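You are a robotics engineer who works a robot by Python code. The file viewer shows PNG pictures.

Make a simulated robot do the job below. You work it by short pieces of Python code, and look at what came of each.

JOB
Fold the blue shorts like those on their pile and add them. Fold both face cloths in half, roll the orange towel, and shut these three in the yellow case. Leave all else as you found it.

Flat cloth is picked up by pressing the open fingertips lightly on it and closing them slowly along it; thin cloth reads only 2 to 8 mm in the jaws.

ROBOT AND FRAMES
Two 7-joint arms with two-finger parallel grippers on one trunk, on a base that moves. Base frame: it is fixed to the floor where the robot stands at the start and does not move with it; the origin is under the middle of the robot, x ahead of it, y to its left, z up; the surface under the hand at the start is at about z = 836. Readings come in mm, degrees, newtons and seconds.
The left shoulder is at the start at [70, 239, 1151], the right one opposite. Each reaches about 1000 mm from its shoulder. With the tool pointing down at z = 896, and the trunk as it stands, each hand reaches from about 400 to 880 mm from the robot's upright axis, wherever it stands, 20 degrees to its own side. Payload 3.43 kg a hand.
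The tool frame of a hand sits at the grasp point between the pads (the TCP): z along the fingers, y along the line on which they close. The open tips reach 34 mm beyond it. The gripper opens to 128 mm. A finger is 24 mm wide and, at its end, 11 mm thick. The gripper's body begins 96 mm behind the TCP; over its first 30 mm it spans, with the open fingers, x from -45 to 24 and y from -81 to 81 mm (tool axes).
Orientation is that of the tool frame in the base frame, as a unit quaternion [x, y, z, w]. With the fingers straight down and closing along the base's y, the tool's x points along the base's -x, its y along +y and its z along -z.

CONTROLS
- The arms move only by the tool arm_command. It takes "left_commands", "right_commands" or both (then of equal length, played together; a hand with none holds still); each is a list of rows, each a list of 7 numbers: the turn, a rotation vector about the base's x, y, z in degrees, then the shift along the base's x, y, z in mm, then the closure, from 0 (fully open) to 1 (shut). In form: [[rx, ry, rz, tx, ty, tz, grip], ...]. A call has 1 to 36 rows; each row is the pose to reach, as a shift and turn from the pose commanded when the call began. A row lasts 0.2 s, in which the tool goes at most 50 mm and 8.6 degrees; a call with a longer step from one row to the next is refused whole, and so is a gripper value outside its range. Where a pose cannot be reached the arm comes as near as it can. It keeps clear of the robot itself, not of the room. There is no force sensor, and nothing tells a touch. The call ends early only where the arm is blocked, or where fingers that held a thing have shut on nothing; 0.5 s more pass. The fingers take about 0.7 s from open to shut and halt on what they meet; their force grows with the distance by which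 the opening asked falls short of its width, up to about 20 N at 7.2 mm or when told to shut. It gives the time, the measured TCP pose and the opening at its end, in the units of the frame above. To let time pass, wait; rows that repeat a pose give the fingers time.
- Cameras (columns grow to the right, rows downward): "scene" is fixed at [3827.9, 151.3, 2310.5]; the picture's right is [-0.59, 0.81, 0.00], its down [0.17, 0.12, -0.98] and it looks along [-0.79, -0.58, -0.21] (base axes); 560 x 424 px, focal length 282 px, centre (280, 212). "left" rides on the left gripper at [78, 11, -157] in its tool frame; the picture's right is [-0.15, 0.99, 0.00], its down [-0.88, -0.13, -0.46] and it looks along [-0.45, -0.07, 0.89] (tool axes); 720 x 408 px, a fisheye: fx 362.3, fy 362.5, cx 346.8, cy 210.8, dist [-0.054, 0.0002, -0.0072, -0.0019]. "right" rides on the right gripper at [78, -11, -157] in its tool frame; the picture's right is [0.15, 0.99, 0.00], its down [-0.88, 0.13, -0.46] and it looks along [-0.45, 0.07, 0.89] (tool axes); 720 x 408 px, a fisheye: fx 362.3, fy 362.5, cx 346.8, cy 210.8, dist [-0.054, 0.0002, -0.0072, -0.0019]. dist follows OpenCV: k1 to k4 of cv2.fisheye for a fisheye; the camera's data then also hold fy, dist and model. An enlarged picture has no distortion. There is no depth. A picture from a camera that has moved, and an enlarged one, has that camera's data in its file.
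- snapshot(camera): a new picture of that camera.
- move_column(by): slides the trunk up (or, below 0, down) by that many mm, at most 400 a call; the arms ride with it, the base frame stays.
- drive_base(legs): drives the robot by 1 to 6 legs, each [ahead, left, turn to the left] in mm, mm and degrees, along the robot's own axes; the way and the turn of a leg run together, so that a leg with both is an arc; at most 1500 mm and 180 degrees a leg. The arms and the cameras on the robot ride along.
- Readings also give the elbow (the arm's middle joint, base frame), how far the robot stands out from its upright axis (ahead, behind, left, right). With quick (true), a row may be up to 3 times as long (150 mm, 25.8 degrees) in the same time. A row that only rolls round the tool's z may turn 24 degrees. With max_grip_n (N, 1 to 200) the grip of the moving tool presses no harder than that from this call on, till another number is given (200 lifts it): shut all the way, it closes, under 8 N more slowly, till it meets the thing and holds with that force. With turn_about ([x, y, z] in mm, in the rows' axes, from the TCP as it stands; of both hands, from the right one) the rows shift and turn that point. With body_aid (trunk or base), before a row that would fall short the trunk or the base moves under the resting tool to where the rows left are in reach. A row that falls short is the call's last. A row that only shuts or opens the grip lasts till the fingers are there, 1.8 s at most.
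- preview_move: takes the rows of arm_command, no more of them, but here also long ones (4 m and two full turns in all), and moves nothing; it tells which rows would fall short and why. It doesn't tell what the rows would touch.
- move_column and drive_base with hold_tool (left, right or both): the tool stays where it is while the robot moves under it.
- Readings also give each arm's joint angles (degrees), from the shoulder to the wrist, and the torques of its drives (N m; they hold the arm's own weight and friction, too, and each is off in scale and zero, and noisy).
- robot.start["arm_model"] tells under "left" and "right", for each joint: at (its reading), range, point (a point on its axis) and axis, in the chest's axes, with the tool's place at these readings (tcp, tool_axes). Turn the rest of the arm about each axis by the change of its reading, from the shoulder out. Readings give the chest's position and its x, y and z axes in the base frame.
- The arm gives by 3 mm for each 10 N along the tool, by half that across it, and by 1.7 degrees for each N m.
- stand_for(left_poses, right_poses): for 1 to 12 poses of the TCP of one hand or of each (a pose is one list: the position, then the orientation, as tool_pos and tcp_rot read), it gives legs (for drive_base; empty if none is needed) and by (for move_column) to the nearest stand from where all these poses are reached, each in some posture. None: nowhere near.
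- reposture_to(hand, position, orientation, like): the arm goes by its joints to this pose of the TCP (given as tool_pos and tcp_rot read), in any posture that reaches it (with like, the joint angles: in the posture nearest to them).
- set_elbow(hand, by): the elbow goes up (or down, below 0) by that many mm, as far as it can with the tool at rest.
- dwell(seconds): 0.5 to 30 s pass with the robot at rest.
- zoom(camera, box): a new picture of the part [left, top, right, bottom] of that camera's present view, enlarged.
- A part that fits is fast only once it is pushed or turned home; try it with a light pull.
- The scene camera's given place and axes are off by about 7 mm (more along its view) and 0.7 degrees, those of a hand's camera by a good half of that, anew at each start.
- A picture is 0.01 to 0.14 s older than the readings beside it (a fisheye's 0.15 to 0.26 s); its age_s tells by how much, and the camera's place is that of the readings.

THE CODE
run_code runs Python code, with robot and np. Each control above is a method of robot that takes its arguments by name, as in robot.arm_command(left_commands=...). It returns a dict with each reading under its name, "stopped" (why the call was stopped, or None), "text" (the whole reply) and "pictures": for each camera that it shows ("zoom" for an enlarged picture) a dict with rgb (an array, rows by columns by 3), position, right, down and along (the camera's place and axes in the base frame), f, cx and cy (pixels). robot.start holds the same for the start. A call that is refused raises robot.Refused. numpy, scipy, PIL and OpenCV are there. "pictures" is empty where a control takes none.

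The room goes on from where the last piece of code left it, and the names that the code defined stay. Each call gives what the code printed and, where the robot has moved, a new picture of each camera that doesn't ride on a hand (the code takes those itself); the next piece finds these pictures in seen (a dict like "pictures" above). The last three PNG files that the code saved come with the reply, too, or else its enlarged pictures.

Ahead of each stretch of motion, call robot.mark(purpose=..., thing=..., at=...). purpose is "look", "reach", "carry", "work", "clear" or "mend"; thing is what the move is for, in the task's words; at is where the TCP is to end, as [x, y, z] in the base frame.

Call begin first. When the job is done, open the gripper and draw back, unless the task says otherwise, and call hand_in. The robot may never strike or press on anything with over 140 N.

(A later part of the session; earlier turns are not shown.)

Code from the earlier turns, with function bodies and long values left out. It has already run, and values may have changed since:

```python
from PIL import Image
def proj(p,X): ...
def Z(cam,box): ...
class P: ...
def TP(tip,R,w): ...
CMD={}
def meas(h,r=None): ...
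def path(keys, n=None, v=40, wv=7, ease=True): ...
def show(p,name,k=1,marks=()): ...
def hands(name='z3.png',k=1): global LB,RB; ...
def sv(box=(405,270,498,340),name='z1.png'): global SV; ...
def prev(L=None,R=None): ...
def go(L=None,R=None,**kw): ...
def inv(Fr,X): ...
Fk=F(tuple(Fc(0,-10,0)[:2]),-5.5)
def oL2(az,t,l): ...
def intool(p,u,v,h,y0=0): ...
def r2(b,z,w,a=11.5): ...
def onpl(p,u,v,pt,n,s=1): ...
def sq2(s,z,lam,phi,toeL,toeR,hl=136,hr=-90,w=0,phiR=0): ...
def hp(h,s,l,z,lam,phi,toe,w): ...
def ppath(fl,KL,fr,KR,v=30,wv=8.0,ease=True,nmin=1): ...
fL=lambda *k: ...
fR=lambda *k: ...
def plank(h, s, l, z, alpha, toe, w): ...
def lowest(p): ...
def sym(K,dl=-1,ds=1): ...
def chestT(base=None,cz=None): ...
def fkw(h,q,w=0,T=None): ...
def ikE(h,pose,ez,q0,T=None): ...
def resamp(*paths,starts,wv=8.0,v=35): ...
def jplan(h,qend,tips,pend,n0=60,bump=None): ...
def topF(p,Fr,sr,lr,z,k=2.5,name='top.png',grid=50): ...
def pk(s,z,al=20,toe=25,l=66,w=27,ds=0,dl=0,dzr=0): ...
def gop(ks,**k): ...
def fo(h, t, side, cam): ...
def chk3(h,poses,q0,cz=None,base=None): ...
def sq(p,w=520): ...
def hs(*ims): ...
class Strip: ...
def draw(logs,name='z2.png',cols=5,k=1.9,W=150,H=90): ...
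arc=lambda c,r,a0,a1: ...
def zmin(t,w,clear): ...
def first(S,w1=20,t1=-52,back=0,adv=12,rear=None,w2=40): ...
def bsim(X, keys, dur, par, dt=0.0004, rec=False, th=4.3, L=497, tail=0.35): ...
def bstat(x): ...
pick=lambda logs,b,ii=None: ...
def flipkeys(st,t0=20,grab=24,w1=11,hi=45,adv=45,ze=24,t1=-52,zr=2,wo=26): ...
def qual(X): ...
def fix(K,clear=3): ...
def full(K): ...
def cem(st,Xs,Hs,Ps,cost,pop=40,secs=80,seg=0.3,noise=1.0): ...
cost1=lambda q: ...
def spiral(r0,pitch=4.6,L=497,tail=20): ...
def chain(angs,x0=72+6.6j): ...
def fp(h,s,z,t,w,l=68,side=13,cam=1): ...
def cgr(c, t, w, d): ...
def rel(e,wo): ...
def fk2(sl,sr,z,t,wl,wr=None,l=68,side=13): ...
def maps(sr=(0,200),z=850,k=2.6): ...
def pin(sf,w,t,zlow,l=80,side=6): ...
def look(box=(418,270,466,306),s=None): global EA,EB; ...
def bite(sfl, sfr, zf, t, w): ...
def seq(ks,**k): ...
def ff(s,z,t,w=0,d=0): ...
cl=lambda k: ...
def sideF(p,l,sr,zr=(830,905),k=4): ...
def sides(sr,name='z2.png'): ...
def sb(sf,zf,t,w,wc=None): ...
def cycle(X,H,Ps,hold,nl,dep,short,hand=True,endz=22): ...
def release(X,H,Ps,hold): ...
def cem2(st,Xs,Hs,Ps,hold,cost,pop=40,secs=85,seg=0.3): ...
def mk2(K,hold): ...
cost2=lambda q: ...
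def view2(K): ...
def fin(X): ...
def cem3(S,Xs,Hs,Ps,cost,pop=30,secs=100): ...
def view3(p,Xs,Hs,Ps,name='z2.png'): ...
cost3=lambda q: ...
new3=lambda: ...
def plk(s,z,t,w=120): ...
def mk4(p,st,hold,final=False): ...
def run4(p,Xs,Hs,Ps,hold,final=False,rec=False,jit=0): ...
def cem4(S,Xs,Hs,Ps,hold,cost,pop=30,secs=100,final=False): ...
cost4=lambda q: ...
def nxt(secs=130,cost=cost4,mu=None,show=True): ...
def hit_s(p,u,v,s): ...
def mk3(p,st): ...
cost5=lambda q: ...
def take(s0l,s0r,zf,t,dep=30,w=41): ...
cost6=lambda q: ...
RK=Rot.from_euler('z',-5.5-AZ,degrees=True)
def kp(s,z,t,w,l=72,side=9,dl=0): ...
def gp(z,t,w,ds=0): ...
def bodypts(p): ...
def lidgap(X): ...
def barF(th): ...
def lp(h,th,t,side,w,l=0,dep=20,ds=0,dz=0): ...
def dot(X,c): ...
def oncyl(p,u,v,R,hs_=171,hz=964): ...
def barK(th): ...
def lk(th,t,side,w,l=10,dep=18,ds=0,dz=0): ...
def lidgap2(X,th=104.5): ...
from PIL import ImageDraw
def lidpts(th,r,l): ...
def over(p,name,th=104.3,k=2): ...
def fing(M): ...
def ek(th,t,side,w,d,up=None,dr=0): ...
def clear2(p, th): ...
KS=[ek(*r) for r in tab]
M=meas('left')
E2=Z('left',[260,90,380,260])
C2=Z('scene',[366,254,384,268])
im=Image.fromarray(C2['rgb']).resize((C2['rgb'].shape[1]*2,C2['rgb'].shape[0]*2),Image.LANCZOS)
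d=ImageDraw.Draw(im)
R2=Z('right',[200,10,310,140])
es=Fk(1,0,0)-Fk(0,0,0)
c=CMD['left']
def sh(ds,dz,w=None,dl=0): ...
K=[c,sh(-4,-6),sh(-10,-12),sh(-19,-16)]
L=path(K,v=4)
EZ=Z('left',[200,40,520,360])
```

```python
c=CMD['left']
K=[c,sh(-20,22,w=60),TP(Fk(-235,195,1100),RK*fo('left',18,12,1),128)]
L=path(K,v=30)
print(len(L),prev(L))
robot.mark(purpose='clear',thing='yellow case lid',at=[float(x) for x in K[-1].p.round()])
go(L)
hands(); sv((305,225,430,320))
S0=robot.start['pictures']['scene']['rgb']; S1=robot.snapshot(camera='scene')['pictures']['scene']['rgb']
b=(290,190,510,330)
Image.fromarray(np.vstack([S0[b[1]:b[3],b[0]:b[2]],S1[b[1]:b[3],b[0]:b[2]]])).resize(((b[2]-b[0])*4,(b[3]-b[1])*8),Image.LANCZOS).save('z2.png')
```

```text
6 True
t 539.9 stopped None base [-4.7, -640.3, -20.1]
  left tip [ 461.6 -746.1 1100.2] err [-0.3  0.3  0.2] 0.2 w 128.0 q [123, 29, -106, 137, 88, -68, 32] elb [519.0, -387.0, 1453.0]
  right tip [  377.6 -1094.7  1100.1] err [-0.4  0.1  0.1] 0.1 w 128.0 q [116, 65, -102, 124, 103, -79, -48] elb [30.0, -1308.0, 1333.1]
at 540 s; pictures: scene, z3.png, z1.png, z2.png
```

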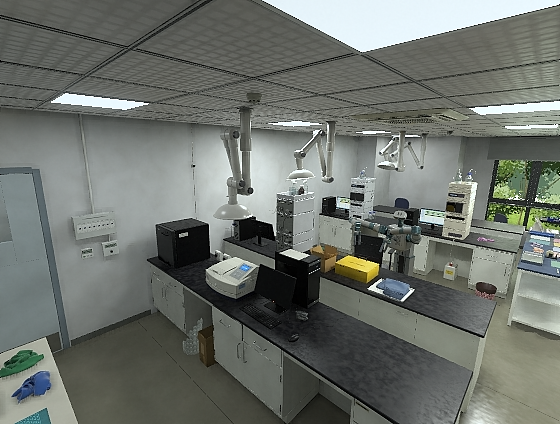

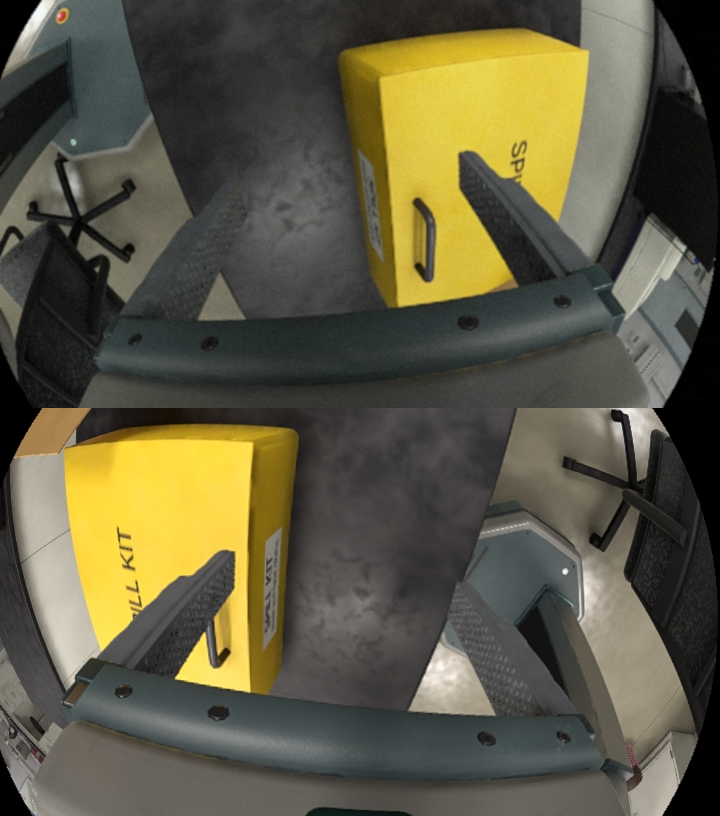

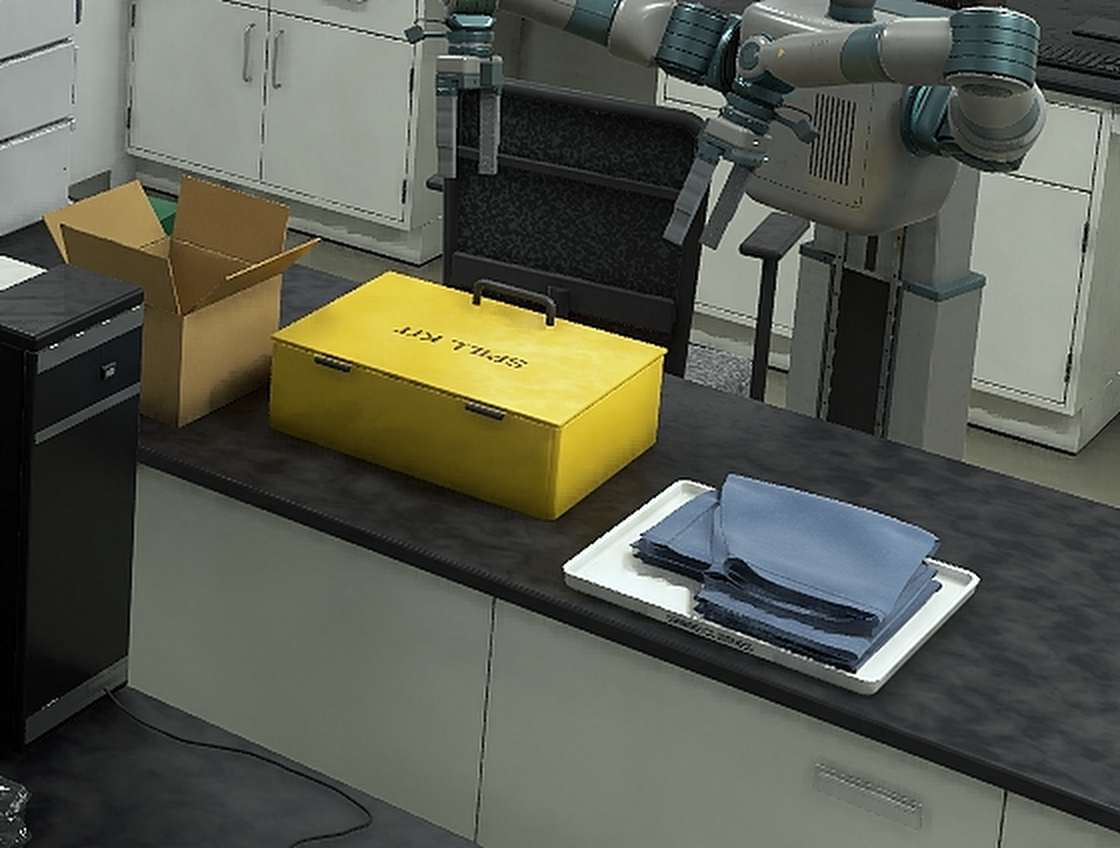

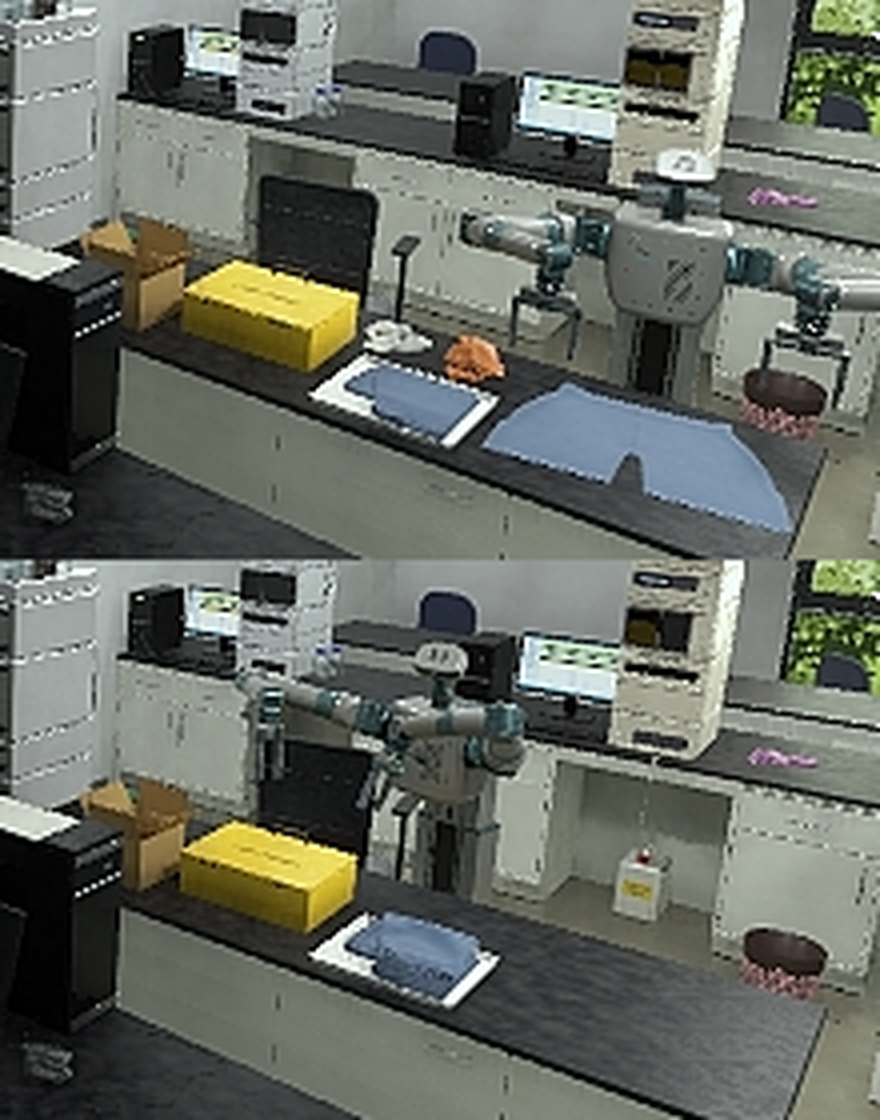

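```python
sv((368,272,420,304),'z1.png'); sv((332,250,384,286),'z2.png')
```

```text
at 540 s; pictures: z1.png, z2.png
```

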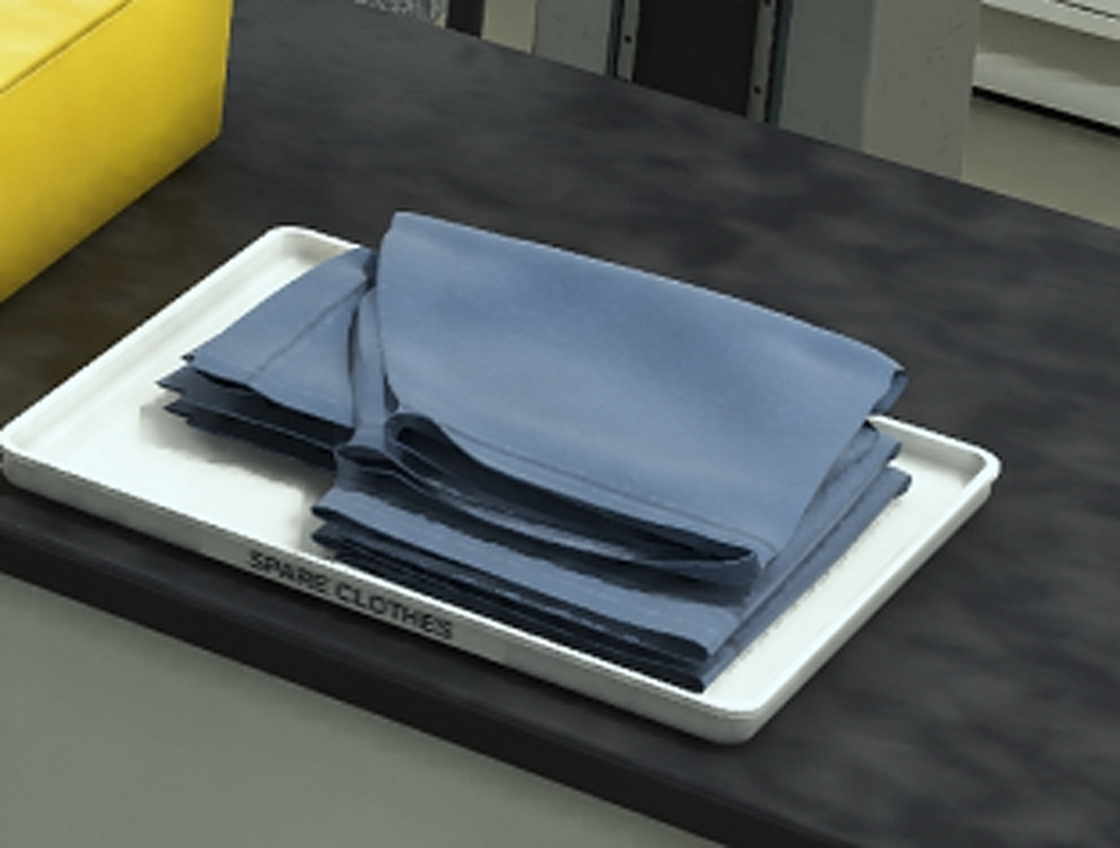

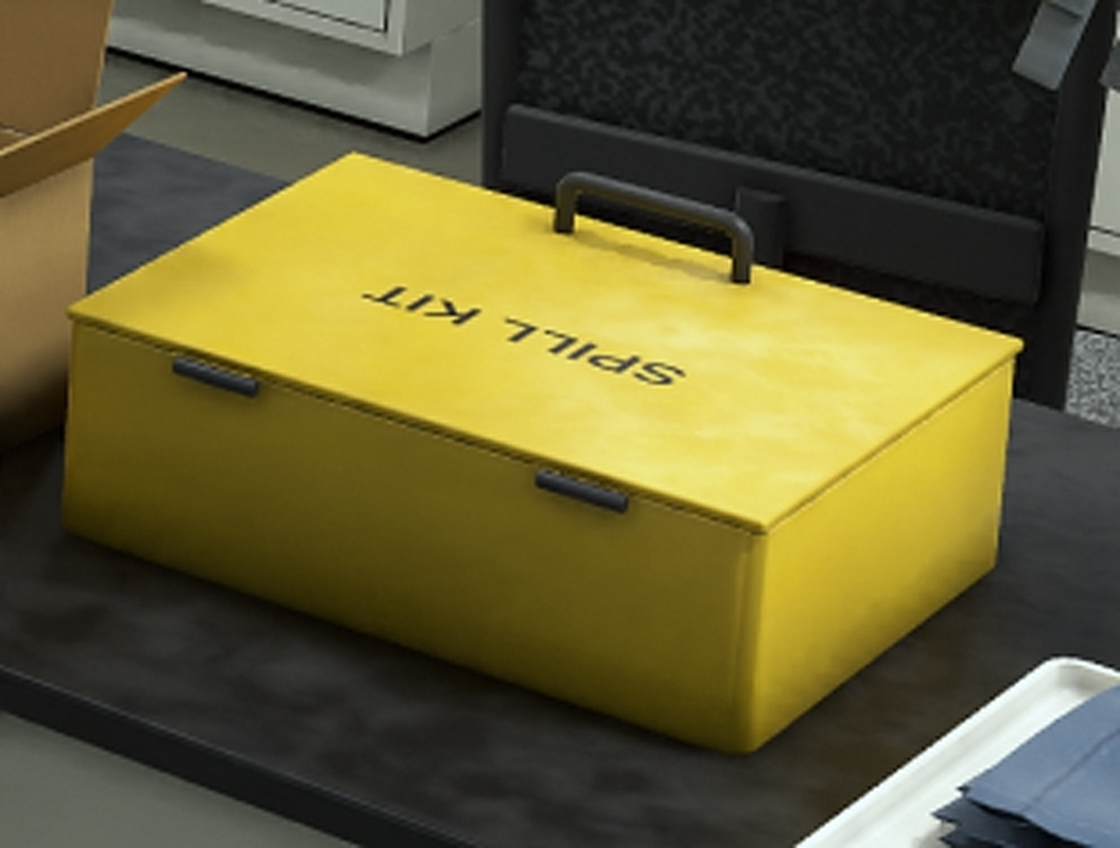

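Request:
hand_in()

```text
Handed in.
```

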